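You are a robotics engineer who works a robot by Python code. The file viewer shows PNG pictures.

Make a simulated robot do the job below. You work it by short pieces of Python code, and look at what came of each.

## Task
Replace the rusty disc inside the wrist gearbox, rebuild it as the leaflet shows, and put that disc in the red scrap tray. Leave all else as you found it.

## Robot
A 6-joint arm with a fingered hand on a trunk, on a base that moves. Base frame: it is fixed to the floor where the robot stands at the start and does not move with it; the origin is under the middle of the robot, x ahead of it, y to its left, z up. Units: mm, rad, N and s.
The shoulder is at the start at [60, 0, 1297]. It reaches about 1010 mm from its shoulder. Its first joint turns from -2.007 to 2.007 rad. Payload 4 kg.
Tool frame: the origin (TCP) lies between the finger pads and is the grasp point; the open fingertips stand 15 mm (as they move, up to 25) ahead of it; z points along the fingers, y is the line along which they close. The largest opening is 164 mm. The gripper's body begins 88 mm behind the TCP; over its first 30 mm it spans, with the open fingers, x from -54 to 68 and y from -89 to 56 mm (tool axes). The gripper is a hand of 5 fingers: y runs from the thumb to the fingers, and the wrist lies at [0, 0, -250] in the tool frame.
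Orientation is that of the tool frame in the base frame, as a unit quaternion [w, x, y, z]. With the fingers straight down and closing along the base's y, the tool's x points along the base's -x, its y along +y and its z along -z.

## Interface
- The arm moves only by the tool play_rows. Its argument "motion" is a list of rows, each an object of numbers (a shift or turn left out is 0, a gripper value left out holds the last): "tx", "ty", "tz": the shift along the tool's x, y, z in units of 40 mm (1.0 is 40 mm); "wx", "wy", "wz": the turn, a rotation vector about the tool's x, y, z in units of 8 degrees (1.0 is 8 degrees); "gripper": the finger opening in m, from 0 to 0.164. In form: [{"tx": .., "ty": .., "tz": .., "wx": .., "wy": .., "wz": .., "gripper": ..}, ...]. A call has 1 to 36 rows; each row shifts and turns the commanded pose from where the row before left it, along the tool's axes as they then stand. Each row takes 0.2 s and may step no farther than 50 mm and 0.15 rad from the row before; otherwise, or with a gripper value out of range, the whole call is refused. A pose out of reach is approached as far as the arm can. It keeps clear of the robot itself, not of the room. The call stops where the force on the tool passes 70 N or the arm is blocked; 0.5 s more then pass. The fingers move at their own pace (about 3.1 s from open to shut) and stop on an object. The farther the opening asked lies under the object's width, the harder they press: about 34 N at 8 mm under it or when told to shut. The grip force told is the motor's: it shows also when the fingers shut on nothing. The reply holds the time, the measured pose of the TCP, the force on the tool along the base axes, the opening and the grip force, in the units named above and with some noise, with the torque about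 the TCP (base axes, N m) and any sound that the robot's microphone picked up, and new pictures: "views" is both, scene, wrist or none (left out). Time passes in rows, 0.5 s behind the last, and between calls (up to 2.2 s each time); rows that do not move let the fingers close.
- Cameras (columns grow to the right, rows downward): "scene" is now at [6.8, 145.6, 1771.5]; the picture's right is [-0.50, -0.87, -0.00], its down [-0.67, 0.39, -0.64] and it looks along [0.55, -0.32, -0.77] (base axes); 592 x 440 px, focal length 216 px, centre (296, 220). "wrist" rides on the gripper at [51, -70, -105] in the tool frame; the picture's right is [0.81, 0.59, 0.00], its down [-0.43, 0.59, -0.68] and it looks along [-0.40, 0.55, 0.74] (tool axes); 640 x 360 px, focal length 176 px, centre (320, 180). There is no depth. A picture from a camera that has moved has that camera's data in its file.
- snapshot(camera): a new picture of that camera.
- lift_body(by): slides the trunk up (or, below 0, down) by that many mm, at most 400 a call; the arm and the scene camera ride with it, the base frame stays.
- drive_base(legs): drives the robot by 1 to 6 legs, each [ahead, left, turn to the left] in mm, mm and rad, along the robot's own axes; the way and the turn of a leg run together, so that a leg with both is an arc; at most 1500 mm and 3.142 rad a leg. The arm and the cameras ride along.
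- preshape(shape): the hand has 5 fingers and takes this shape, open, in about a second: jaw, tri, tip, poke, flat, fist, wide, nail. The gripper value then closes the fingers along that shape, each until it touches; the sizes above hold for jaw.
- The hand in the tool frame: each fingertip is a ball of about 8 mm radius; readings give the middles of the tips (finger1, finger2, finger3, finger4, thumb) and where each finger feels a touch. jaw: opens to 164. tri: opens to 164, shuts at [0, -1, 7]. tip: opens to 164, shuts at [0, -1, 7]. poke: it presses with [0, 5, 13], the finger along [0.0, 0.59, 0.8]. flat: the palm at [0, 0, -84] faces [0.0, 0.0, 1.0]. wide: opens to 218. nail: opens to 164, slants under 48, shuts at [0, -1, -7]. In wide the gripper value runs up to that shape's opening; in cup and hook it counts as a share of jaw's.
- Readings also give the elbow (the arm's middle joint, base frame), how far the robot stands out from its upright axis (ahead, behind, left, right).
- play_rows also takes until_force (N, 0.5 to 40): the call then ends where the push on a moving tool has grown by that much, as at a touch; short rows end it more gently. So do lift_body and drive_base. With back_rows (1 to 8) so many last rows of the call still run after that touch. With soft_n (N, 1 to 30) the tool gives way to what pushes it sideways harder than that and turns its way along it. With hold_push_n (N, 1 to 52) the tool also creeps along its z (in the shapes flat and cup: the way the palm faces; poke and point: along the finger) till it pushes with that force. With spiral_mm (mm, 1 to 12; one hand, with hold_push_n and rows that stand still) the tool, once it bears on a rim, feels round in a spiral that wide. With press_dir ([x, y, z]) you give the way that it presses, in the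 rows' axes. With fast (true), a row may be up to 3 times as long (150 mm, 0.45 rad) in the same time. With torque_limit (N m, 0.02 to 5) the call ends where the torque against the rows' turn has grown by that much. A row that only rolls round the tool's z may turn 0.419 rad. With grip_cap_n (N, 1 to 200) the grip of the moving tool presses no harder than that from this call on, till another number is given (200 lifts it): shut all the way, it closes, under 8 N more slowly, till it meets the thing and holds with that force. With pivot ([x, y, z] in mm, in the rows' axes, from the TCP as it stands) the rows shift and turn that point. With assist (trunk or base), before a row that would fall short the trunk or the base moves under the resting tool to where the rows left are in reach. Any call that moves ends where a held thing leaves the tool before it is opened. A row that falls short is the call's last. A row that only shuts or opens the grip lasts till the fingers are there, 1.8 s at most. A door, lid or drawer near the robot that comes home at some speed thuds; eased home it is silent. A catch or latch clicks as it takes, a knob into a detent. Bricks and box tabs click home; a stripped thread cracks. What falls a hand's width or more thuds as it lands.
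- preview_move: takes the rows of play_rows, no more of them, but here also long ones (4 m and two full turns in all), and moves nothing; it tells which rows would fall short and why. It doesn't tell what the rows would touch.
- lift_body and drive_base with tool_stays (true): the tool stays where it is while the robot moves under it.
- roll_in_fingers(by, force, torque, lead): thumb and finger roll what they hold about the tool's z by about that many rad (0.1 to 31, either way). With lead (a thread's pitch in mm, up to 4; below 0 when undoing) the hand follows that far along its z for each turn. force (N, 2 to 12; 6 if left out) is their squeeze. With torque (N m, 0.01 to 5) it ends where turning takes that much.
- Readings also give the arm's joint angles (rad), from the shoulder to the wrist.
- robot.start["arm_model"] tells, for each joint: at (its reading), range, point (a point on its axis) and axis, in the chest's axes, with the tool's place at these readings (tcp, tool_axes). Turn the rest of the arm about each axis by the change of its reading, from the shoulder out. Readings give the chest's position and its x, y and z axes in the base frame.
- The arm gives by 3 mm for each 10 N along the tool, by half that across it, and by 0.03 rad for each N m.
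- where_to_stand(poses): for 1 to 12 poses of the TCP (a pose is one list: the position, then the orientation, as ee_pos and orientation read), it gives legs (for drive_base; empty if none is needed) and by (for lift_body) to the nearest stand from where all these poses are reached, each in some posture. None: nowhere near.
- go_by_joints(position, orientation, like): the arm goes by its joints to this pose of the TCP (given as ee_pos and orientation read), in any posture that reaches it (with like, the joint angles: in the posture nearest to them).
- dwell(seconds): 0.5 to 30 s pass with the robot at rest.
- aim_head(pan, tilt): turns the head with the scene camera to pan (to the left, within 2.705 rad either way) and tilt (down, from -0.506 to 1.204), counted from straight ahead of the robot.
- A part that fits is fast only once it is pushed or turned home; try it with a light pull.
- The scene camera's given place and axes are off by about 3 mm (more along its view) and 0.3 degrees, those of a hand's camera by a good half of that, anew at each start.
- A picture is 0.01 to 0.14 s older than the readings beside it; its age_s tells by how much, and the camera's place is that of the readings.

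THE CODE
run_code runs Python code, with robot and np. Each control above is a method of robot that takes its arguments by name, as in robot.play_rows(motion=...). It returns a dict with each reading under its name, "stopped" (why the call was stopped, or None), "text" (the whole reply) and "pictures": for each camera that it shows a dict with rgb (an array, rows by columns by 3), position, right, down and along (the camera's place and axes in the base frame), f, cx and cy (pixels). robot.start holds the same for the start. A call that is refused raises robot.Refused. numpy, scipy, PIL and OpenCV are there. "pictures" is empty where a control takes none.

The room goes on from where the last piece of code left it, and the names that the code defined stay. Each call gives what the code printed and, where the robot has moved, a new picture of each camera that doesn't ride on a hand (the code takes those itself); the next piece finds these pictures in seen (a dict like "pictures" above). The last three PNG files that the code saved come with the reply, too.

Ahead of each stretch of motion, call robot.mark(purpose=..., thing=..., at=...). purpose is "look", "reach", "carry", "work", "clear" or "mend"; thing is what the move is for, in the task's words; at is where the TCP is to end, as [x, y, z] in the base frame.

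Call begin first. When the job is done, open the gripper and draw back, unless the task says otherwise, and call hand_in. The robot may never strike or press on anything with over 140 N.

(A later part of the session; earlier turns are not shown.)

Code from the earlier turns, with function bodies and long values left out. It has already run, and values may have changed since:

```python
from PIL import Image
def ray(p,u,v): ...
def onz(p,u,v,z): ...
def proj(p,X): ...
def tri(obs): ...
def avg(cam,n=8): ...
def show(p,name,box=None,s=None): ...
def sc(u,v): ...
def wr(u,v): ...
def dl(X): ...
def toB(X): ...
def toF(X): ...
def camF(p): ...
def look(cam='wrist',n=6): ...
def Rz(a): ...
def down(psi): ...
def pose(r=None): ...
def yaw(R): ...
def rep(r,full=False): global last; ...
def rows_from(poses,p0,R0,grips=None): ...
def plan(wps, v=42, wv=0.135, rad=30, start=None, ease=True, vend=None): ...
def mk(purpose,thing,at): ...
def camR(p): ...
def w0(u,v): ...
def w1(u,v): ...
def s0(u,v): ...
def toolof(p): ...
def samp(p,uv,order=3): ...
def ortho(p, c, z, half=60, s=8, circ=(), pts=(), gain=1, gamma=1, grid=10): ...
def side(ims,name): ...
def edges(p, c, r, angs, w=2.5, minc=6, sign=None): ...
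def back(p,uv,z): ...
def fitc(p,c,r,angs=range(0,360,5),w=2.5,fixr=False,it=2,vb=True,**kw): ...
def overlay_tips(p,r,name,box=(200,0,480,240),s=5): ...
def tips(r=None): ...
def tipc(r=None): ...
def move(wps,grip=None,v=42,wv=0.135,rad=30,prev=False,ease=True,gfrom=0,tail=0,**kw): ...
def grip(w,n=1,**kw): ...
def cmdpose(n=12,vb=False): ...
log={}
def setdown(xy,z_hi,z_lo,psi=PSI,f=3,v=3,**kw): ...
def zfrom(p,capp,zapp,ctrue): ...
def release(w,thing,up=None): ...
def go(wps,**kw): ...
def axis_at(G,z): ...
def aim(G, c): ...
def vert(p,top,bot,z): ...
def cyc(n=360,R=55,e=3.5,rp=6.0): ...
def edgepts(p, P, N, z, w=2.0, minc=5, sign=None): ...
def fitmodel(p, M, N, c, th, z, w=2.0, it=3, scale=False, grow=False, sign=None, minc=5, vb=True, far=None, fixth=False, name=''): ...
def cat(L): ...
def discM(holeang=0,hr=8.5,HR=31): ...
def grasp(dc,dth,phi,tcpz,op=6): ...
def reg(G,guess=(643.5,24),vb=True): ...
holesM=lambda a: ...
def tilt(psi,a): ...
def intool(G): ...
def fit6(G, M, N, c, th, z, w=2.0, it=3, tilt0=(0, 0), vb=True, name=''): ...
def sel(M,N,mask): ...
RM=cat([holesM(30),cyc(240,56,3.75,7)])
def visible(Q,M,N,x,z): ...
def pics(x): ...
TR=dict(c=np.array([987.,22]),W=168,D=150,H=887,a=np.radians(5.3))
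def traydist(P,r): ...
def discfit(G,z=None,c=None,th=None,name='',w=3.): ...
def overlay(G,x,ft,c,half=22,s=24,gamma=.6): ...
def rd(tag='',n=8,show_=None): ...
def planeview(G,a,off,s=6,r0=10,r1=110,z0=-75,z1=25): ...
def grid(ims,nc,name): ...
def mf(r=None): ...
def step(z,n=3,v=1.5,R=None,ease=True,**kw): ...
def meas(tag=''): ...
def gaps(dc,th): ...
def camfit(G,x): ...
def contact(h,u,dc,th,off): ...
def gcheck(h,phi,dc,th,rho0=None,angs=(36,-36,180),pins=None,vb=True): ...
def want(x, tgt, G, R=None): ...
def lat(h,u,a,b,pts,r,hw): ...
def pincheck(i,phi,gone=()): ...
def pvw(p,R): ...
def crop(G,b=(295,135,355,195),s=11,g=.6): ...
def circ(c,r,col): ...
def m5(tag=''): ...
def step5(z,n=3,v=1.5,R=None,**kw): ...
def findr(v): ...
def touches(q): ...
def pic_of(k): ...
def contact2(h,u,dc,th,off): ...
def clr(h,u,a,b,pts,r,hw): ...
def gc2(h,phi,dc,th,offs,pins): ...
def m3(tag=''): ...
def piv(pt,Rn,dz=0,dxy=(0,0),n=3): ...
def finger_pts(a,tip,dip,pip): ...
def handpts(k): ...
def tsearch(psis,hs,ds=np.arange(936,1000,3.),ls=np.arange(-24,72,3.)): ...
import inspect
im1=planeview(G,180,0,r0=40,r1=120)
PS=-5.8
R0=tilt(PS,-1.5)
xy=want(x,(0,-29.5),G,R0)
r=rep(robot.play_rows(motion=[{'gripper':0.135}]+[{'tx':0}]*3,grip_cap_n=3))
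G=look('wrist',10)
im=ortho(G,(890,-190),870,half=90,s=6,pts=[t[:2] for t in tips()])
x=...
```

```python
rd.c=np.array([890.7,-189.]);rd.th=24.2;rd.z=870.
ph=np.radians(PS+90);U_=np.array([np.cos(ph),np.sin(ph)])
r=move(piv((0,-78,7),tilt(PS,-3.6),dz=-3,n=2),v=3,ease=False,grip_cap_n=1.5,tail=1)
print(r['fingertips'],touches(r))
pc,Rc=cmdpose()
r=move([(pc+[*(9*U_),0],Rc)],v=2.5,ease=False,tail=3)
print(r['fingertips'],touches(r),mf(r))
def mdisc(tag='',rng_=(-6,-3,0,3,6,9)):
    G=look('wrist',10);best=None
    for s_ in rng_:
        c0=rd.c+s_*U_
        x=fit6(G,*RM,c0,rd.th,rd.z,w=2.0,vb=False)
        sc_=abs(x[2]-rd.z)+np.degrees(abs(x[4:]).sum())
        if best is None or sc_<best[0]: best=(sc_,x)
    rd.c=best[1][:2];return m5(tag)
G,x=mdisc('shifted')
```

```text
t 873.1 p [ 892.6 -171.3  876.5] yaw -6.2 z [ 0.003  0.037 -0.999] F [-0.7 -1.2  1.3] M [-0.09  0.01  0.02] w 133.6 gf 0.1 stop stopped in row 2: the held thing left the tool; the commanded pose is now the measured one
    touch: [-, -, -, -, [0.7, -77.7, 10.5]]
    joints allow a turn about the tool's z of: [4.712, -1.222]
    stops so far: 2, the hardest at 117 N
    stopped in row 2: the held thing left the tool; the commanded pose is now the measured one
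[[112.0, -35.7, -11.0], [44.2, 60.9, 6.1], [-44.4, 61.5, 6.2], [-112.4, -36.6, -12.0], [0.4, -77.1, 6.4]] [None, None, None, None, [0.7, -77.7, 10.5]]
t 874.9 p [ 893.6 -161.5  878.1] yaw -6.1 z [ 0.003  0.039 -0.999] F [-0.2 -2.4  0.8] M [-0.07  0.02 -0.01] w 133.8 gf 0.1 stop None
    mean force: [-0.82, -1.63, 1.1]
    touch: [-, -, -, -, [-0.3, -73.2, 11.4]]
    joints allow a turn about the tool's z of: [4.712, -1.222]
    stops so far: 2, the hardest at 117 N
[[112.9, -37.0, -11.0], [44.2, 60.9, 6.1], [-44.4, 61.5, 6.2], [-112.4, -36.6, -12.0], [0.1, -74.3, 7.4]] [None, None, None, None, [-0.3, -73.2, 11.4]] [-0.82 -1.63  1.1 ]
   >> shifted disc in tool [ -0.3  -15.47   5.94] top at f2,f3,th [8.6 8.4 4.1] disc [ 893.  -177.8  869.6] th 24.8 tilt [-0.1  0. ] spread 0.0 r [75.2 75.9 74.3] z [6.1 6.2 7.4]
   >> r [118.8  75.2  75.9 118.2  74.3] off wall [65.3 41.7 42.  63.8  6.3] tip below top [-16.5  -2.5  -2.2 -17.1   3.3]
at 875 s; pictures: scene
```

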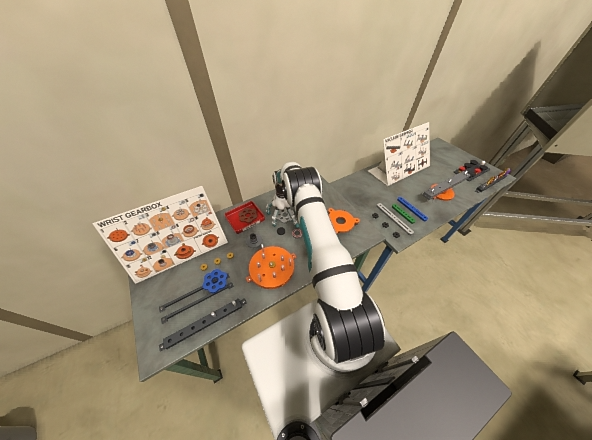

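```python
print(TR);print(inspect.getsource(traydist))
ortho(G,(900,-130),860,half=130,s=4,pts=[t[:2] for t in tips()]).save('c3_sp2.png')
print(tips().round(1))
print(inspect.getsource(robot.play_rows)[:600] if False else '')
```

```text
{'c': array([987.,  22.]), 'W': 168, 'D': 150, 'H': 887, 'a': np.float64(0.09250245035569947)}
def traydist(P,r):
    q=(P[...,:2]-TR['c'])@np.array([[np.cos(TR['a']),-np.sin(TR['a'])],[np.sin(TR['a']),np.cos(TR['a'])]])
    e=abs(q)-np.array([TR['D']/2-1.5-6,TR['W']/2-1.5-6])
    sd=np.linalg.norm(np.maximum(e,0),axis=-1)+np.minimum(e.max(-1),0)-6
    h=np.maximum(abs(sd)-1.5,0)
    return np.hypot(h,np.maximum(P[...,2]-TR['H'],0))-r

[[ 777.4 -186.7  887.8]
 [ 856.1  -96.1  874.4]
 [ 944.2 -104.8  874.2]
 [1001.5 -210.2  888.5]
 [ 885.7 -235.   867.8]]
at 875 s; pictures: c3_sp2.png
```

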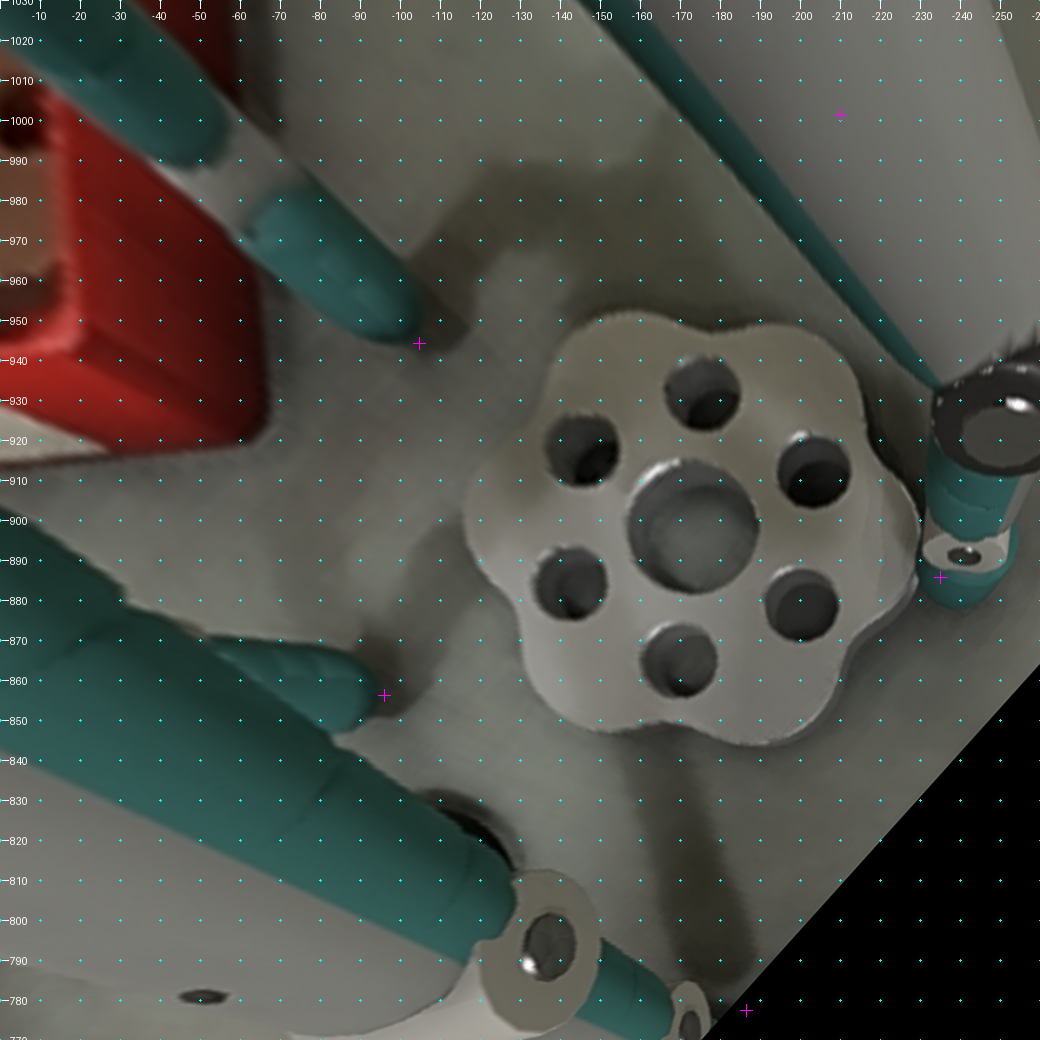

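```python
pc,Rc=cmdpose(vb=True)
r=move([(pc+[0,0,-10],Rc)],v=2,ease=False,until_force=7)
print(r['fingertips'],touches(r))
if r['stopped'] and 'force on the tool' in r['stopped']:
    pc,Rc=cmdpose(vb=True)
    r=move([(pc+[*(4*U_),0],Rc)],v=2,ease=False,tail=3)
    print(r['fingertips'],touches(r))
    G,x=mdisc('pressed')
    print(tips().round(1))
```

```text
cmd [ 893.6  -161.67  876.52] yaw -6.2 [ 0.0052  0.0428 -0.9991] meas-cmd [-0.   0.2  1.6]
t 876.2 p [ 894.1 -160.8  876.7] yaw -6.2 z [ 0.002  0.029 -1.   ] F [ 1.2 -0.3  3.8] M [-0.21 -0.01  0.06] w 133.8 gf 0.0 stop stopped in row 4: the force on the tool changed by as much as was asked; the commanded pose now lies on the row's line, as far along as the tool got
    touch: [-, -, -, -, [0.2, -77.0, 13.3]]
    joints allow a turn about the tool's z of: [4.712, -1.222]
    stops so far: 2, the hardest at 117 N
    stopped in row 4: the force on the tool changed by as much as was asked; the commanded pose now lies on the row's line, as far along as the tool got
[[112.9, -37.0, -11.0], [44.2, 60.9, 6.1], [-44.4, 61.5, 6.2], [-112.4, -36.6, -12.0], [0.1, -74.3, 7.4]] [None, None, None, None, [0.2, -77.0, 13.3]]
  cmd [ 893.67 -161.6   875.47] yaw -6.1 [ 0.0038  0.0422 -0.9991] meas-cmd [0.4 0.8 1.2]
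t 877.7 p [ 894.1 -158.3  876.1] yaw -6.2 z [ 0.004  0.029 -1.   ] F [-1.1 -0.8  3.5] M [-0.25  0.02  0.02] w 134.4 gf 0.1 stop None
    mean force: [-0.79, -2.38, 2.7]
    touch: [-, -, -, -, [0.3, -77.5, 11.0]]
    joints allow a turn about the tool's z of: [4.712, -1.222]
    stops so far: 2, the hardest at 117 N
[[112.9, -37.0, -11.0], [44.2, 60.9, 6.1], [-44.4, 61.5, 6.2], [-112.4, -36.6, -12.0], [-0.1, -76.8, 6.7]] [None, None, None, None, [0.3, -77.5, 11.0]]
   >> pressed disc in tool [ -0.64 -18.17   5.01] top at f2,f3,th [7.2 6.9 3.6] disc [ 892.3 -177.3  870.1] th 24.5 tilt [-0. -0.] spread 0.0 r [75.2 75.9 76.8] z [6.1 6.2 6.7]
   >> r [118.8  75.2  75.9 118.2  76.8] off wall [65.4 44.  44.2 63.4  6.1] tip below top [-15.9  -1.1  -0.7 -16.3   3.1]
[[ 777.8 -183.2  885.9]
 [ 856.7  -92.8  871.7]
 [ 944.8 -101.8  871.7]
 [1001.8 -207.1  887.2]
 [ 885.9 -234.4  867.2]]
at 878 s; pictures: scene
```

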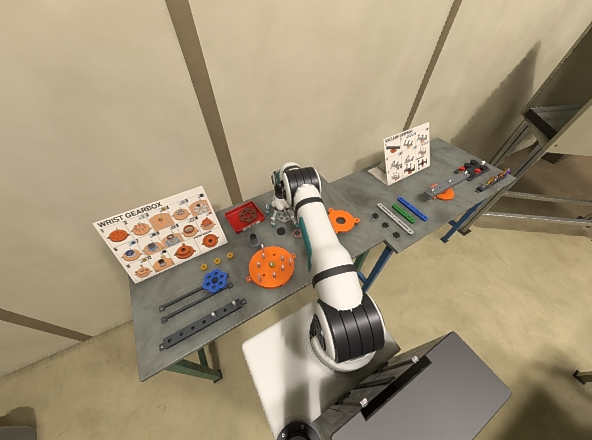

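```python
r=move(piv((0,-77,7),tilt(PS,-4.2),dz=-5,n=2),v=2.5,ease=False,tail=2)
print(r['fingertips'],touches(r))
if not r['stopped']:
    pc,Rc=cmdpose(vb=True)
    r=move([(pc+[*(8*U_),0],Rc)],v=2.5,ease=False,tail=3)
    print(r['fingertips'],touches(r))
    G,x=mdisc('pressed')
    print(tips().round(1))
```

```text
t 878.8 p [ 894.1 -158.7  877.7] yaw -5.8 z [ 0.007  0.049 -0.999] F [-2.4 -0.9 10.3] M [-0.86  0.11 -0.2 ] w 133.7 gf 0.1 stop None
    mean force: [-2.74, -1.43, 11.16]
    touch: [-, -, -, -, [-0.2, -80.2, 12.9]]
    joints allow a turn about the tool's z of: [4.712, -1.222]
    stops so far: 2, the hardest at 117 N
[[112.9, -37.0, -11.0], [44.2, 60.9, 6.1], [-44.4, 61.5, 6.2], [-112.4, -36.6, -12.0], [-0.4, -75.9, 6.8]] [None, None, None, None, [-0.2, -80.2, 12.9]]
  cmd [ 893.73 -157.59  872.66] yaw -5.8 [ 0.0087  0.0734 -0.9973] meas-cmd [ 0.4 -1.1  5. ]
t 880.4 p [ 895.6 -153.2  877.1] yaw -5.8 z [ 0.008  0.043 -0.999] F [-1.3 -4.6 10.5] M [-0.95  0.11 -0.02] w 133.8 gf 0.0 stop None
    mean force: [-2.9, -4.56, 10.62]
    touch: [-, -, -, -, [1.1, -80.1, 13.0]]
    joints allow a turn about the tool's z of: [4.712, -1.222]
    stops so far: 2, the hardest at 117 N
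[[112.9, -37.0, -11.0], [44.2, 60.9, 6.1], [-44.4, 61.5, 6.2], [-112.4, -36.6, -12.0], [-0.4, -75.9, 6.8]] [None, None, None, None, [1.1, -80.1, 13.0]]
   >> pressed disc in tool [ -0.23 -15.6    6.01] top at f2,f3,th [9.  9.2 3.7] disc [ 893.  -167.4  871. ] th 25.3 tilt [0.  0.1] spread 0.0 r [75.2 75.9 75.9] z [6.1 6.2 6.8]
   >> r [118.8  75.2  75.9 118.2  75.9] off wall [65.3 41.7 42.1 63.8  7.7] tip below top [-16.   -2.9  -3.  -17.5   3.1]
[[ 779.5 -179.   886. ]
 [ 857.8  -87.9  873.5]
 [ 946.   -96.3  873.8]
 [1003.6 -201.5  887.9]
 [ 888.4 -228.3  867. ]]
at 881 s; pictures: scene
```

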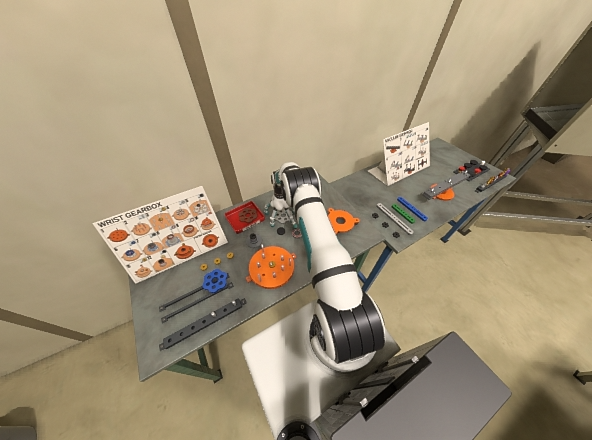

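```python
mk('mend','spare steel disc',(896,-140,875))
r=grip(164,1,grip_cap_n=200)
print(r['fingertips'],touches(r))
if not r['stopped']:
    r=rep(robot.play_rows(motion=[{'gripper':0.135}]+[{'tx':0}]*2,grip_cap_n=2))
    print(r['fingertips'],touches(r))
    G,x=mdisc('braked')
    print(tips().round(1))
```

```text
t 882.6 p [ 895.7 -152.   878.6] yaw -5.7 z [ 0.004  0.033 -0.999] F [-0.1 -0.1  0.7] M [0. 0. 0.] w 163.4 gf 0.1 stop None
    mean force: [-0.29, 0.1, -0.18]
    joints allow a turn about the tool's z of: [4.712, -1.222]
    stops so far: 2, the hardest at 117 N
  tips centre [ 896.16 -150.88] dia 163.5 z [874.7 874.9 868.9]
[[112.9, -37.0, -11.0], [53.4, 72.8, 6.3], [-53.1, 73.6, 6.1], [-112.4, -36.6, -12.0], [-0.3, -88.9, 6.8]] [None, None, None, None, None]
t 884.9 p [ 895.7 -152.   878.5] yaw -5.7 z [ 0.004  0.033 -0.999] F [-0.7 -0.2 -0.1] M [-0.02 -0.02  0.01] w 135.4 gf 0.0 stop None
    mean force: [-0.05, -0.06, 0.12]
    joints allow a turn about the tool's z of: [4.712, -1.222]
    stops so far: 2, the hardest at 117 N
[[112.9, -37.0, -11.0], [43.9, 60.8, 7.1], [-43.3, 60.8, 7.0], [-113.0, -36.9, -11.0], [-0.3, -76.2, 7.0]] [None, None, None, None, None]
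   >> braked disc in tool [-0.26 -7.79  6.83] top at f2,f3,th [9.  8.9 4.7] disc [ 894.1 -158.5  869.8] th 25.4 tilt [-0.1 -0.1] spread 0.0 r [75.  74.6 76.2] z [7.1 7.  7. ]
   >> r [118.8  75.   74.6 118.9  76.2] off wall [66.2 34.7 33.6 65.4 15.9] tip below top [-17.1  -1.9  -1.9 -16.9   2.3]
[[ 779.6 -177.9  888.2]
 [ 858.   -86.9  873.4]
 [ 944.8  -95.6  873.5]
 [1004.4 -200.2  888.3]
 [ 888.4 -227.5  869. ]]
at 885 s; pictures: scene
```

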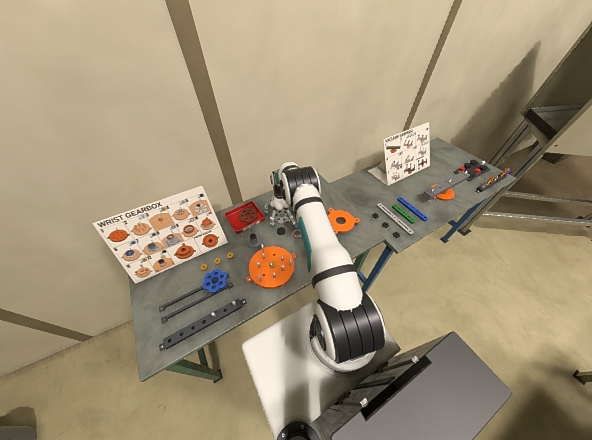

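```python
PS=-4.8
pc,Rc=cmdpose(vb=True)
wp=piv((0,-89,7),tilt(PS,-7.5),dz=0,n=2)
r=go(wp,v=6,wv=.05,grip=164,ease=False,tail=3,grip_cap_n=200)
print(r['fingertips'],touches(r),tips()[4])
pc,Rc=cmdpose(vb=True)
zt=(pc+Rc@np.array(r['fingertips'][4]))[2];print('cmd thumb z',zt)
r=move([(pc+[0,0,(866.3-6.5)-zt],Rc)],v=3,ease=False,tail=2,grip_cap_n=2)
print(r['fingertips'],touches(r),tips()[4])
if not r['stopped'] and mf(r)[2]>6:
    r=rep(robot.play_rows(motion=[{'gripper':0.125}]+[{'tx':0}]*2))
    print(r['fingertips'],touches(r))
    G,x=mdisc('braked')
    print(tips().round(1))
```

```text
cmd [ 894.76 -149.3   872.21] yaw -5.8 [ 0.0074  0.0715 -0.9974] meas-cmd [ 0.9 -2.7  6.3]
t 886.4 p [ 894.7 -149.5  880.7] yaw -4.9 z [ 0.011  0.104 -0.994] F [0.5 1.6 8.4] M [-0.81  0.05 -0.02] w 163.5 gf 0.0 stop None
    mean force: [1.19, 2.47, 9.02]
    touch: [-, -, -, -, [0.8, -99.0, 10.8]]
    joints allow a turn about the tool's z of: [4.887, -1.047]
    stops so far: 2, the hardest at 117 N
[[112.9, -37.0, -11.0], [53.4, 73.2, 7.7], [-53.6, 73.0, 7.6], [-113.0, -36.9, -11.0], [0.2, -93.4, 4.6]] [None, None, None, None, [0.8, -99.0, 10.8]] [ 886.65537012 -241.58655985  866.31429171]
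  cmd [ 892.99 -150.26  877.69] yaw -4.9 [ 0.0134  0.1295 -0.9915] meas-cmd [1.7 0.7 3. ]
cmd thumb z 860.9669536842541
t 887.5 p [ 895.7 -150.5  880.7] yaw -4.9 z [ 0.011  0.094 -0.995] F [-0.5  1.  11.4] M [-1.07  0.13 -0.06] w 163.9 gf 0.2 stop None
    mean force: [-0.29, 1.01, 11.35]
    touch: [-, -, -, -, [0.8, -98.3, 12.3]]
    joints allow a turn about the tool's z of: [4.887, -1.047]
    stops so far: 2, the hardest at 117 N
[[112.9, -37.0, -11.0], [53.4, 73.2, 7.7], [-53.6, 73.0, 7.6], [-113.0, -36.9, -11.0], [-0.2, -91.7, 6.0]] [None, None, None, None, [0.8, -98.3, 12.3]] [ 888.23514056 -240.93565871  866.02390902]
t 889.7 p [ 895.4 -152.3  882. ] yaw -4.9 z [ 0.01   0.098 -0.995] F [-0.4 -2.6 11.2] M [-0.93  0.09  0.01] w 127.4 gf 2.0 stop None
    mean force: [-0.88, -1.29, 10.78]
    touch: [-, -, -, -, [0.9, -85.8, 12.5]]
    joints allow a turn about the tool's z of: [4.887, -1.047]
    stops so far: 2, the hardest at 117 N
[[106.3, -34.5, -4.9], [39.8, 54.6, 6.9], [-40.2, 55.7, 7.1], [-108.6, -35.4, -6.4], [0.6, -80.7, 5.0]] [None, None, None, None, [0.9, -85.8, 12.5]]
   >> braked disc in tool [-0.55 -7.83  9.48] top at f2,f3,th [15.  15.2  3.1] disc [ 895.  -160.   870.7] th 25.6 tilt [ 0.1 -0. ] spread 0.0 r [67.6 68.7 80.7] z [6.9 7.1 5. ]
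   >> r [111.8  67.6  68.7 114.2  80.7] off wall [59.6 26.9 27.5 60.7 20.5] tip below top [-11.9  -8.1  -8.1 -13.7   1.9]
[[ 786.5 -177.9  883.3]
 [ 860.4  -94.1  880.5]
 [ 940.2  -99.8  880.5]
 [1000.5 -197.3  885. ]
 [ 888.  -231.8  869.1]]
at 890 s; pictures: scene
```

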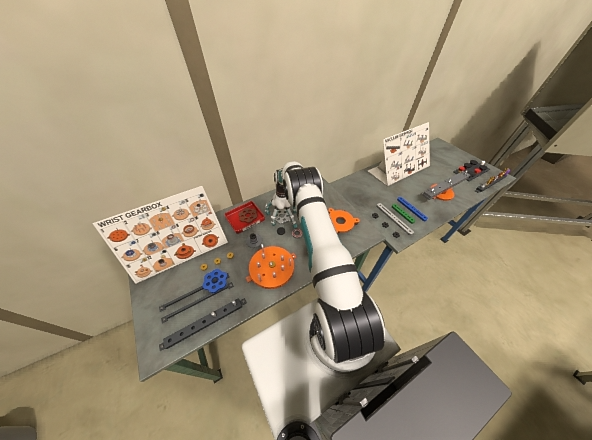

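```python
pc,Rc=cmdpose(vb=True)
r=move([(pc+[*(2*U_),-5],Rc)],v=3,ease=False,tail=2)
print(r['fingertips'],touches(r),tips()[4])
if not r['stopped']:
    r=rep(robot.play_rows(motion=[{'gripper':0.100}]+[{'tx':0}]*2,grip_cap_n=4.5))
    print(r['fingertips'],touches(r))
    G,x=mdisc('braked')
    print(tips().round(1))
```

```text
cmd [ 893.02 -149.79  875.86] yaw -4.9 [ 0.0133  0.1308 -0.9913] meas-cmd [ 2.3 -2.5  6.1]
t 890.6 p [ 895.5 -151.3  878.5] yaw -5.0 z [ 0.014  0.085 -0.996] F [-0.9 -0.1 16.6] M [-1.48  0.17 -0.11] w 127.4 gf 1.9 stop None
    mean force: [-1.96, -0.02, 17.13]
    touch: [-, -, -, -, [0.7, -88.4, 12.7]]
    joints allow a turn about the tool's z of: [4.887, -1.047]
    stops so far: 2, the hardest at 117 N
[[106.3, -34.5, -4.9], [39.8, 54.6, 6.9], [-39.4, 54.8, 7.2], [-108.6, -35.4, -6.4], [0.1, -81.8, 4.8]] [None, None, None, None, [0.7, -88.4, 12.7]] [ 888.38225294 -232.04640916  866.70963018]
t 892.7 p [ 896.8 -152.7  878.8] yaw -4.8 z [ 0.014  0.087 -0.996] F [-0.2 -7.6 17.6] M [-1.35  0.13  0.  ] w 104.2 gf 0.0 stop None
    mean force: [-2.88, -3.59, 16.76]
    touch: [-, -, -, -, [2.5, -70.2, 13.1]]
    joints allow a turn about the tool's z of: [4.887, -1.047]
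    stops so far: 2, the hardest at 117 N
[[112.1, -36.2, -10.3], [34.2, 46.1, 6.3], [-35.2, 46.0, 6.8], [-112.3, -36.1, -10.0], [1.0, -66.2, 6.0]] [None, None, None, None, [2.5, -70.2, 13.1]]
   >> braked disc in tool [ 0.54 -6.9   8.04] top at f2,f3,th [12.  12.3  3.6] disc [ 893.3 -161.8  870.2] th 25.5 tilt [ 0.  -0.2] spread 0.0 r [57.4 57.9 66.2] z [6.3 6.8 6. ]
   >> r [117.8  57.4  57.9 118.   66.2] off wall [64.7 16.3 16.5 65.7  6.8] tip below top [-15.8  -5.7  -5.5 -16.3   2.4]
[[ 782.  -180.1  885.2]
 [ 866.6 -103.5  876.3]
 [ 935.8 -109.4  876.3]
 [1005.6 -198.8  886.3]
 [ 890.4 -217.8  867. ]]
at 893 s; pictures: scene
```

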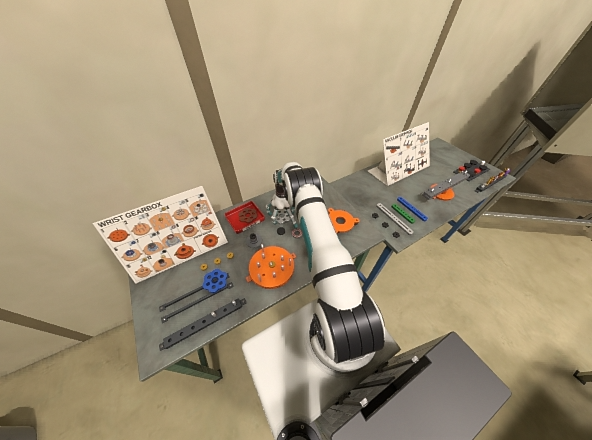

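```python
r=move(piv((0,-66,7),tilt(PS,-9.5),dz=1,n=1),v=5,wv=.04,ease=False,tail=1,grip_cap_n=2)
print(r['fingertips'],touches(r),tips()[4])
if not r['stopped']:
    r=rep(robot.play_rows(motion=[{'gripper':0.076}]+[{'tx':0}]*2))
    print(r['fingertips'],touches(r),toF(mf(r)))
    G,x=mdisc('braked')
    print(tips().round(1))
```

```text
t 893.6 p [ 895.4 -154.1  882.1] yaw -4.7 z [ 0.019  0.134 -0.991] F [ 0.7 -5.1 14.2] M [-0.79  0.07  0.06] w 92.2 gf 0.0 stop None
    touch: [-, -, -, -, [2.5, -53.4, 13.7]]
    joints allow a turn about the tool's z of: [4.887, -1.047]
    stops so far: 2, the hardest at 117 N
[[110.8, -36.0, -9.0], [34.2, 46.1, 6.3], [-34.1, 46.7, 7.0], [-112.3, -36.1, -10.0], [0.4, -50.1, 6.2]] [None, None, None, None, [2.5, -53.4, 13.7]] [ 891.10395248 -202.70830595  869.19476747]
t 899.2 p [ 895.5 -154.2  882. ] yaw -4.7 z [ 0.021  0.134 -0.991] F [-0.1 -5.2 14.2] M [-0.85  0.03  0.02] w 86.0 gf 1.9 stop None
    mean force: [-1.93, -4.85, 13.83]
    touch: [-, -, -, -, [2.5, -53.1, 13.8]]
    joints allow a turn about the tool's z of: [4.887, -1.047]
    stops so far: 2, the hardest at 117 N
[[105.1, -34.4, -4.9], [29.8, 41.8, 5.5], [-30.1, 40.7, 6.7], [-105.7, -33.7, -4.9], [0.4, -50.1, 6.2]] [None, None, None, None, [2.5, -53.1, 13.8]] [-0.02989763 -5.21981859 13.83      ]
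   >> braked disc in tool [ 0.43  5.31 12.89] top at f2,f3,th [16.  15.3  8.5] disc [ 895.3 -147.   868.8] th 26.7 tilt [ 2.6 -1.2] spread 3.6 r [51.3 50.6 50.1] z [5.5 6.7 6.2]
   >> r [110.6  51.3  50.6 110.9  50.1] off wall [60.8  1.4  3.  61.6  3.3] tip below top [-15.7 -10.5  -8.6 -13.6  -2.3]
[[ 787.9 -180.1  881.2]
 [ 869.2 -109.7  881.9]
 [ 928.9 -115.6  881.2]
 [ 998.  -196.8  883.3]
 [ 891.2 -202.8  869.1]]
at 903 s; pictures: scene
```

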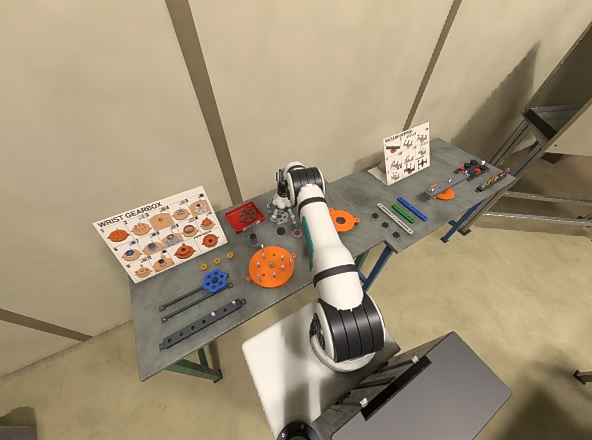

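```python
G=look('wrist',10)
ortho(G,(890,-140),870,half=130,s=4,pts=[t[:2] for t in tips()]).save('c3_sp3.png')
show(G,'c3_sp3w.png',s=2)
for dy in (0,3,6,9,12):
    x=fit6(G,*RM,(895+dy*.1,-147+dy),25.5,870,w=2.0)
```

```text
c [ 896.05 -144.23  870.08] th 25.58 tilt [0.14 0.29] n 383 inl 317
 c [ 896.05 -144.23  870.08] th 25.58 tilt [0.14 0.29] n 383 inl 318
 c [ 896.04 -144.23  870.08] th 25.58 tilt [0.14 0.29] n 383 inl 317
 c [ 896.94 -137.01  864.97] th 25.95 tilt [ 4.6  -5.15] n 313 inl 171
 c [ 896.43 -134.8   869.53] th 26.10 tilt [-1.02 -1.76] n 239 inl 84
at 906 s; pictures: c3_sp3.png, c3_sp3w.png
```

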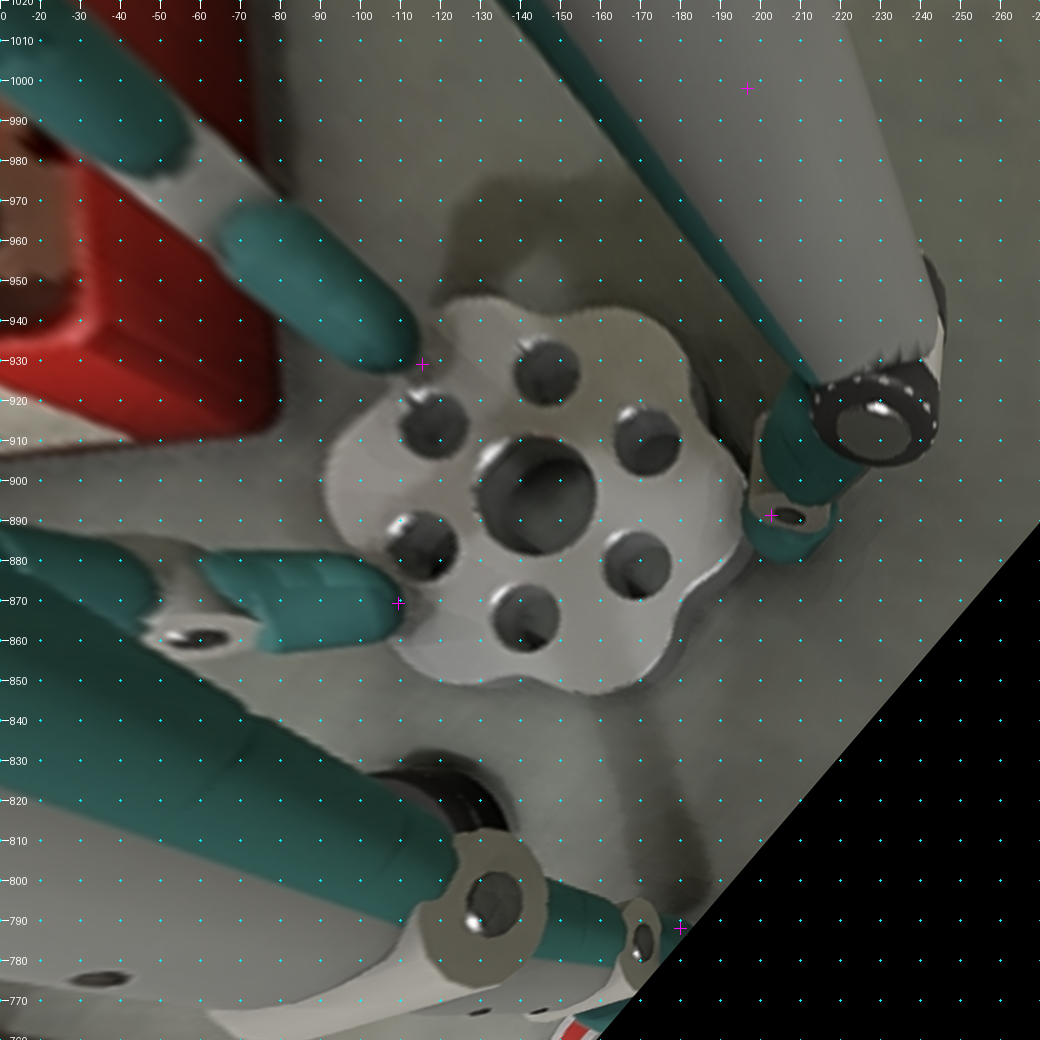

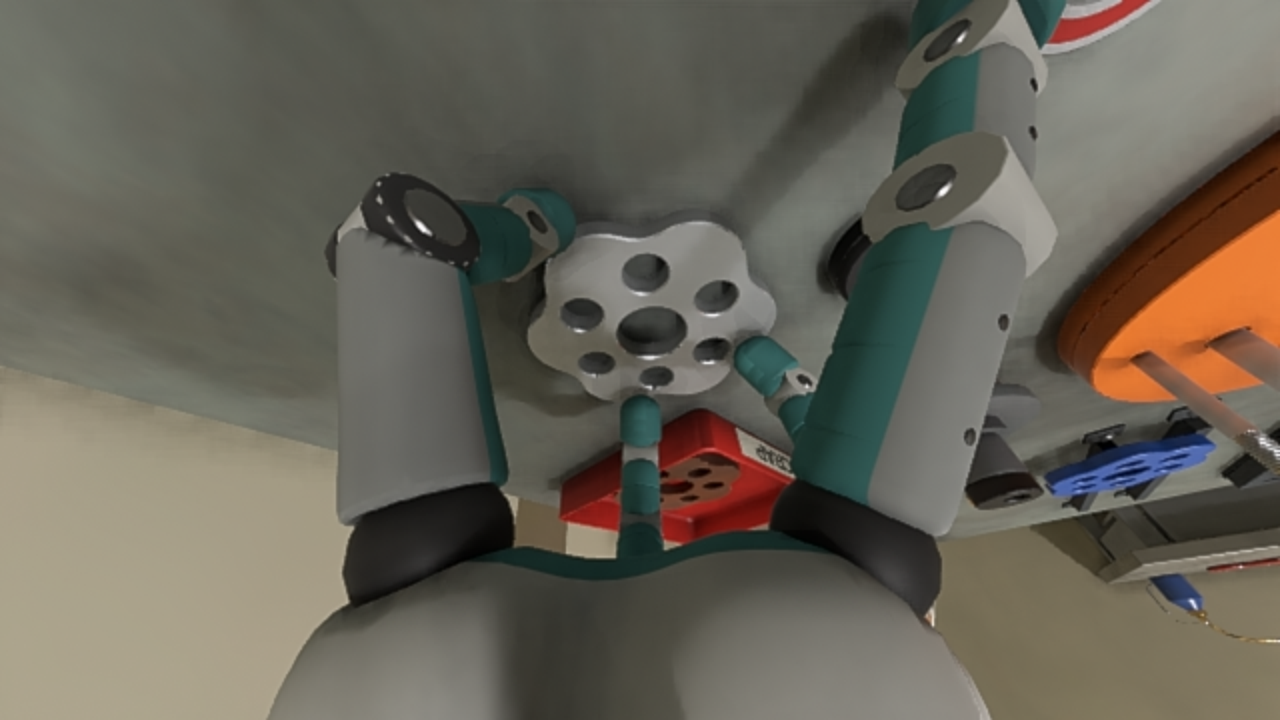

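```python
for n in ['A_nail','A_tip','A_tri']:
    print(n,str(globals()[n])[:600])
for k in ['cam_grip','cam_up','cam_set','cap_grip','nutB_set','blue_grip']:
    v=log[k]
    if isinstance(v,dict) and 'text' in v: print(k,v['shape'],v['grip_width'],v['finger_force'],v['fingertips'],touches(v),pose(v)[0].round(1))
    else: print(k,type(v),[type(a) for a in v] if isinstance(v,tuple) else '')
```

```text
A_nail {'position': array([ 728.62436696,   18.59736186, 1070.8       ]), 'right': array([ 0.00794404, -0.99996435,  0.0023    ]), 'down': array([-0.73154379, -0.0042765 ,  0.6817    ]), 'along': array([-0.68168582, -0.00710201, -0.7316    ]), 'f': 175.8, 'cx': 320.0, 'cy': 180.0, 'age_s': 0.048, 'rgb': array([[[ 16,  27,  51],
        [ 16,  27,  52],
        [ 17,  29,  53],
        ...,
        [118, 120, 110],
        [117, 120, 111],
        [118, 120, 111]],

       [[ 15,  26,  51],
        [ 15,  26,  51],
        [ 16,  27,  52],
        ...,
        [117, 119, 109],
        [117, 119, 110],
A_tip {'position': array([ 728.58792588,   18.69048569, 1071.1       ]), 'right': array([ 0.00794404, -0.99996435,  0.0023    ]), 'down': array([-0.73195272, -0.00432914,  0.6813    ]), 'along': array([-0.68124045, -0.00714249, -0.732     ]), 'f': 175.8, 'cx': 320.0, 'cy': 180.0, 'age_s': 0.034, 'rgb': array([[[ 10,  22,  51],
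        [ 13,  25,  53],
        [ 15,  27,  54],
        ...,
        [115, 118, 108],
        [115, 118, 108],
        [116, 119, 109]],

       [[ 24,  38,  76],
        [ 12,  26,  58],
        [ 13,  25,  52],
        ...,
        [115, 118, 108],
        [115, 117, 108],
A_tri {'position': array([ 728.87133965,   19.33831023, 1071.7       ]), 'right': array([ 0.00259546, -1.00001705,  0.0074    ]), 'down': array([-0.730726  ,  0.00323823,  0.6826    ]), 'along': array([-0.68263326, -0.00715061, -0.7307    ]), 'f': 175.8, 'cx': 320.0, 'cy': 180.0, 'age_s': 0.049, 'rgb': array([[[ 23,  32,  56],
        [ 22,  31,  55],
        [ 22,  31,  54],
        ...,
        [121, 124, 114],
        [123, 125, 115],
        [124, 126, 116]],

       [[ 17,  27,  51],
        [ 16,  26,  50],
        [ 16,  25,  49],
        ...,
        [123, 125, 116],
        [124, 125, 116],
cam_grip <class 'tuple'> [<class 'tuple'>, <class 'tuple'>, <class 'list'>, <class 'dict'>]
cam_up <class 'dict'> 
cam_set <class 'tuple'> [<class 'dict'>, <class 'tuple'>, <class 'dict'>]
cap_grip <class 'tuple'> [<class 'tuple'>, <class 'tuple'>, <class 'list'>, <class 'dict'>]
nutB_set <class 'tuple'> [<class 'tuple'>, <class 'tuple'>, <class 'list'>, <class 'dict'>]
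blue_grip <class 'tuple'> [<class 'tuple'>, <class 'tuple'>, <class 'list'>, <class 'dict'>]
at 906 s; pictures: none, as the robot has not moved
```

```python
print(log['cam_grip'][2],log['cap_grip'][2],log['nutB_set'][2])
ims=[]
for Gx in (log['cam_grip'][3],log['cam_up'],G):
    ims.append(planeview(Gx,36,0,s=6,r0=0,r1=90,z0=-60,z1=25))
    ims.append(planeview(Gx,180,0,s=6,r0=0,r1=90,z0=-60,z1=25))
W=Image.new('RGB',(540*3,510*2))
for i,im in enumerate(ims): W.paste(im,((i//2)*540,(i%2)*510))
W.save('c3_nail.png')
```

```text
[[106.7, -35.2, -6.1], [11.4, 15.4, -8.4], [-12.0, 16.5, -9.3], [-106.6, -36.2, -6.8], [0.1, -21.1, -9.1]] [[95.8, -30.9, 2.5], [16.5, 22.4, 5.5], [-15.3, 21.3, 5.1], [-97.5, -31.4, 0.8], [-0.3, -25.2, 5.7]] [[89.6, -29.1, 4.9], [12.0, 16.0, 6.3], [-12.1, 15.1, 6.8], [-89.1, -29.2, 6.0], [0.1, -19.9, 5.7]]
at 906 s; pictures: c3_nail.png
```

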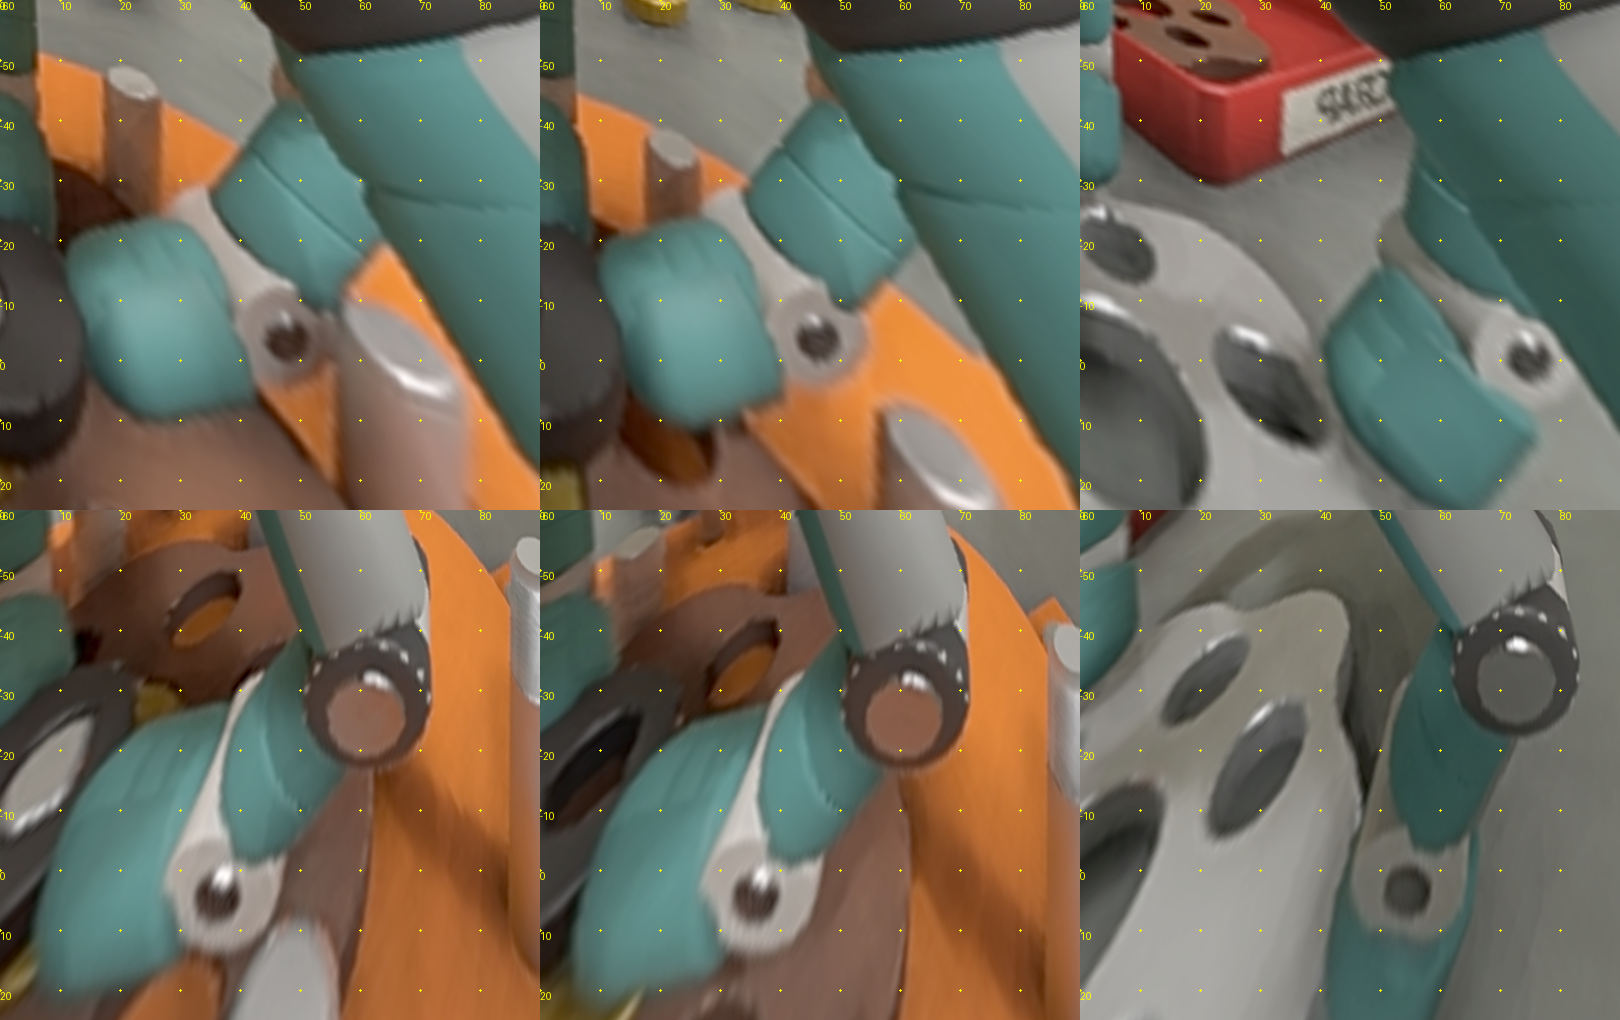

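```python
rd.c=np.array([896.,-144.2]);rd.th=25.6;rd.z=870.
PS=25.6;ph=np.radians(PS+90);U_=np.array([np.cos(ph),np.sin(ph)])
pc,Rc=cmdpose(vb=True)
hv=np.array([*(rd.c+33.5*U_+[0,1.5]),886.])
mk('mend','spare steel disc',hv)
r=go([(pc+[0,-4,22],tilt(-3,-5))],v=10,grip=96,ease=False,grip_cap_n=200)
if not r['stopped']:
    r=go([((*((pc[:2]+hv[:2])/2),898),tilt(12,-2)),(hv,tilt(PS,1))],v=12,wv=.1,grip=44,tail=3,rad=8)
print(r['fingertips'],touches(r))
G,x=mdisc('hover')
print(tips().round(1))
ortho(G,(885,-125),870,half=100,s=5,pts=[t[:2] for t in tips()]).save('c3_sp4.png')
planeview(G,180,0,s=8,r0=0,r1=90,z0=-60,z1=25).save('c3_sp4t.png')
```

```text
cmd [ 892.94 -149.19  874.06] yaw -4.8 [ 0.0141  0.1646 -0.9863] meas-cmd [ 2.5 -5.   7.9]
t 910.7 p [ 893.3 -153.6  895.9] yaw -3.3 z [ 0.005  0.086 -0.996] F [-0.5 -0.3 -0.5] M [ 0.02  0.04 -0.03] w 95.8 gf 0.0 stop None
    joints allow a turn about the tool's z of: [4.887, -1.047]
    stops so far: 2, the hardest at 117 N
t 913.1 p [ 882.2 -112.9  885.9] yaw 25.7 z [ 0.007 -0.017 -1.   ] F [-0.4  1.3 -0.2] M [ 0.03 -0.05  0.02] w 42.3 gf 0.0 stop None
    mean force: [-0.07, -0.09, 0.02]
    joints allow a turn about the tool's z of: [5.061, -0.698]
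    stops so far: 2, the hardest at 117 N
[[110.1, -36.4, -8.7], [17.2, 23.9, -6.5], [-16.7, 23.8, -5.9], [-111.3, -35.6, -9.6], [-0.1, -30.4, -7.6]] [None, None, None, None, None]
   >> hover disc in tool [ -1.58 -31.9   15.64] top at f2,f3,th [14.5 14.3 15.5] disc [ 896.2 -140.6  868.6] th 24.0 tilt [0.3 0.1] spread 0.0 r [29.4 29.1 30.4] z [-6.5 -5.9 -7.6]
   >> r [116.   29.4  29.1 116.9  30.4] off wall [59.2  7.7  8.2 57.4 43.3] tip below top [-24.9 -21.  -20.2 -24.8 -23.1]
[[ 798.7 -193.3  895.3]
 [ 856.3  -98.7  892. ]
 [ 886.9  -84.1  891.4]
 [ 997.8  -96.5  896.1]
 [ 895.4 -140.1  894. ]]
at 913 s; pictures: scene, c3_sp4.png, c3_sp4t.png
```

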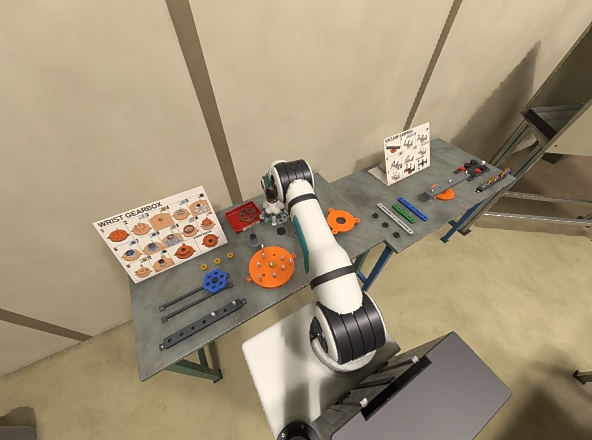

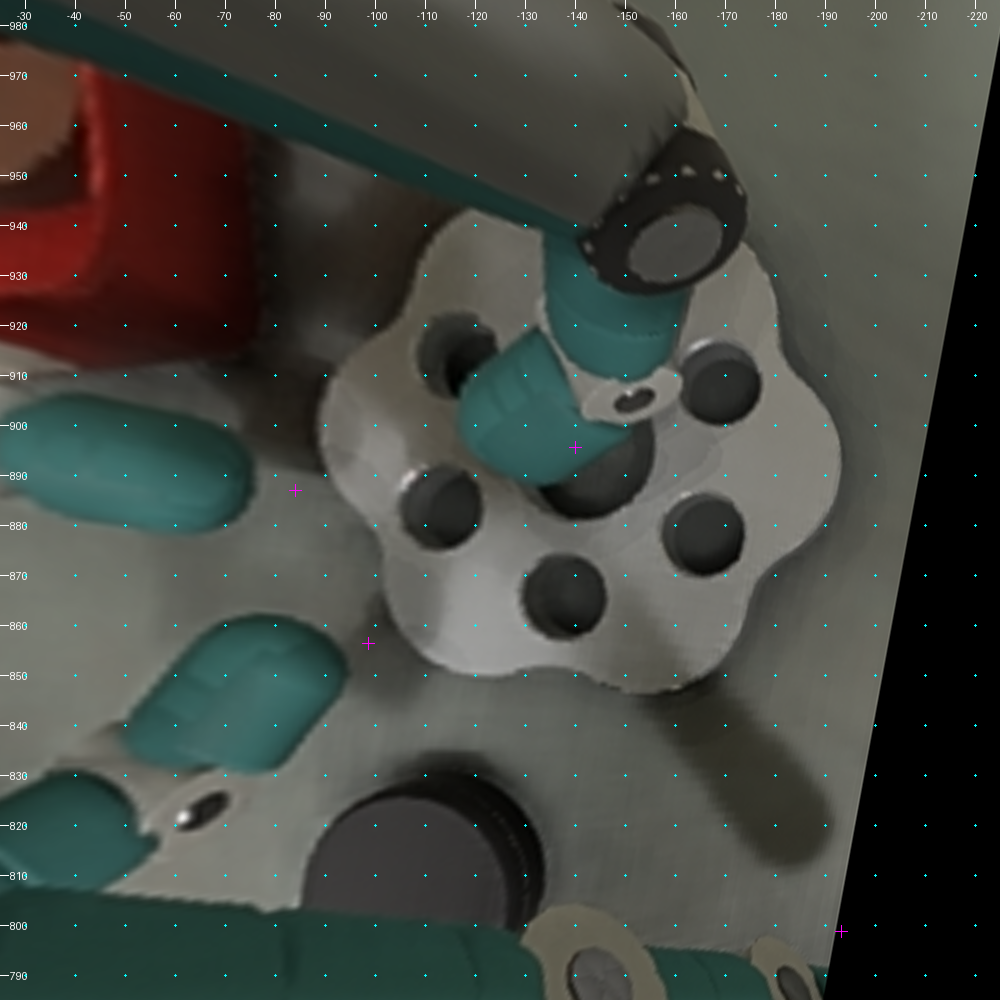

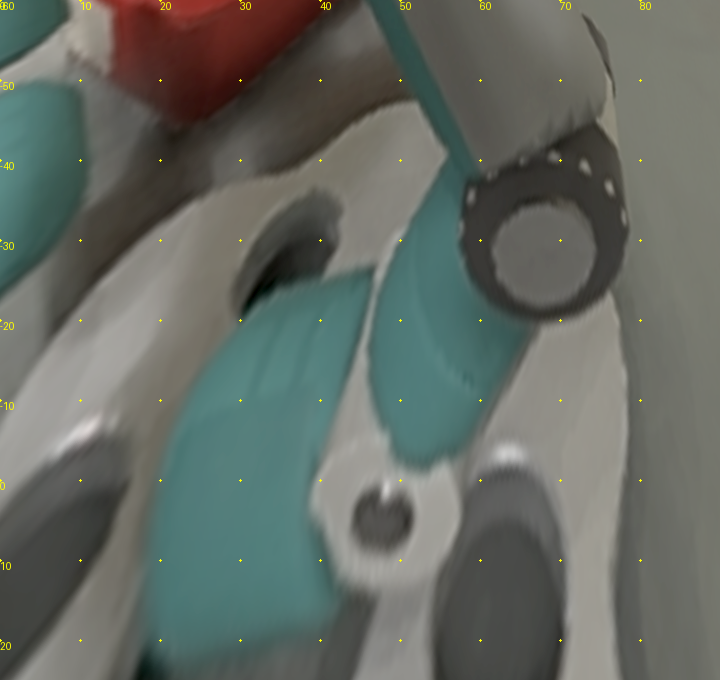

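```python
PS=24.;ph=np.radians(PS+90);U_=np.array([np.cos(ph),np.sin(ph)])
R0=tilt(PS,0.5);x[:2]=[896,-141.1]
xy=want(x,(0,-34.8),G,R0);print(xy)
mk('reach','spare steel disc',(*xy,861))
r=move([([*xy,877],R0),([*xy,873],R0)],v=6,ease=False)
r=move([([*xy,856],R0)],v=2,ease=False,until_force=4)
print(r['fingertips'],touches(r))
rd.c=np.array([896,-141.1]);rd.z=870
G,x=mdisc('down',(-2,0,2))
print(tips().round(1));cmdpose(vb=True)
show(G,'c3_sp5w.png',box=(200,60,480,260),s=4)
```

```text
[ 882.48245348 -109.24198402]
t 914.1 p [ 881.  -109.7  872.3] yaw 24.0 z [-0.001 -0.009 -1.   ] F [ 0.5 -0.7 -0.9] M [ 0.02  0.02 -0.01] w 42.0 gf 0.1 stop None
    joints allow a turn about the tool's z of: [5.061, -0.698]
    stops so far: 2, the hardest at 117 N
t 916.0 p [ 881.3 -110.6  863.5] yaw 24.1 z [ 0.002 -0.014 -1.   ] F [ 0.9 -0.6  0.7] M [-0.02 -0.05  0.01] w 45.6 gf 0.0 stop stopped in row 7: the force on the tool changed by as much as was asked; the commanded pose now lies on the row's line, as far along as the tool got
    touch: [-, -, -, -, [0.2, -50.9, -5.0]]
    joints allow a turn about the tool's z of: [5.061, -0.698]
    stops so far: 2, the hardest at 117 N
    stopped in row 7: the force on the tool changed by as much as was asked; the commanded pose now lies on the row's line, as far along as the tool got
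[[111.7, -36.3, -10.1], [17.2, 23.9, -6.5], [-16.7, 23.8, -5.9], [-113.8, -36.7, -11.3], [0.5, -30.2, -7.9]] [None, None, None, None, [0.2, -50.9, -5.0]]
   >> down disc in tool [  0.19 -33.89  -5.95] top at f2,f3,th [-6.9 -7.  -6.1] disc [ 894.3 -139.9  869.2] th 24.1 tilt [0.3 0.1] spread 0.0 r [29.4 29.1 30.2] z [-6.5 -5.9 -7.9]
   >> r [117.5  29.4  29.1 119.6  30.2] off wall [59.   9.5  9.4 61.6 41.8] tip below top [-4.5  0.4  1.1 -4.9 -1.8]
[[ 794.2 -189.3  874.6]
 [ 855.8  -95.8  869.7]
 [ 886.8  -82.   869. ]
 [1000.2  -97.5  874.8]
 [ 893.2 -138.3  871.8]]
  cmd [ 882.59 -109.42  864.9 ] yaw 24.0 [ 0.0036 -0.0078 -1.    ] meas-cmd [-1.3 -1.2 -1.4]
at 916 s; pictures: scene, c3_sp5w.png
```

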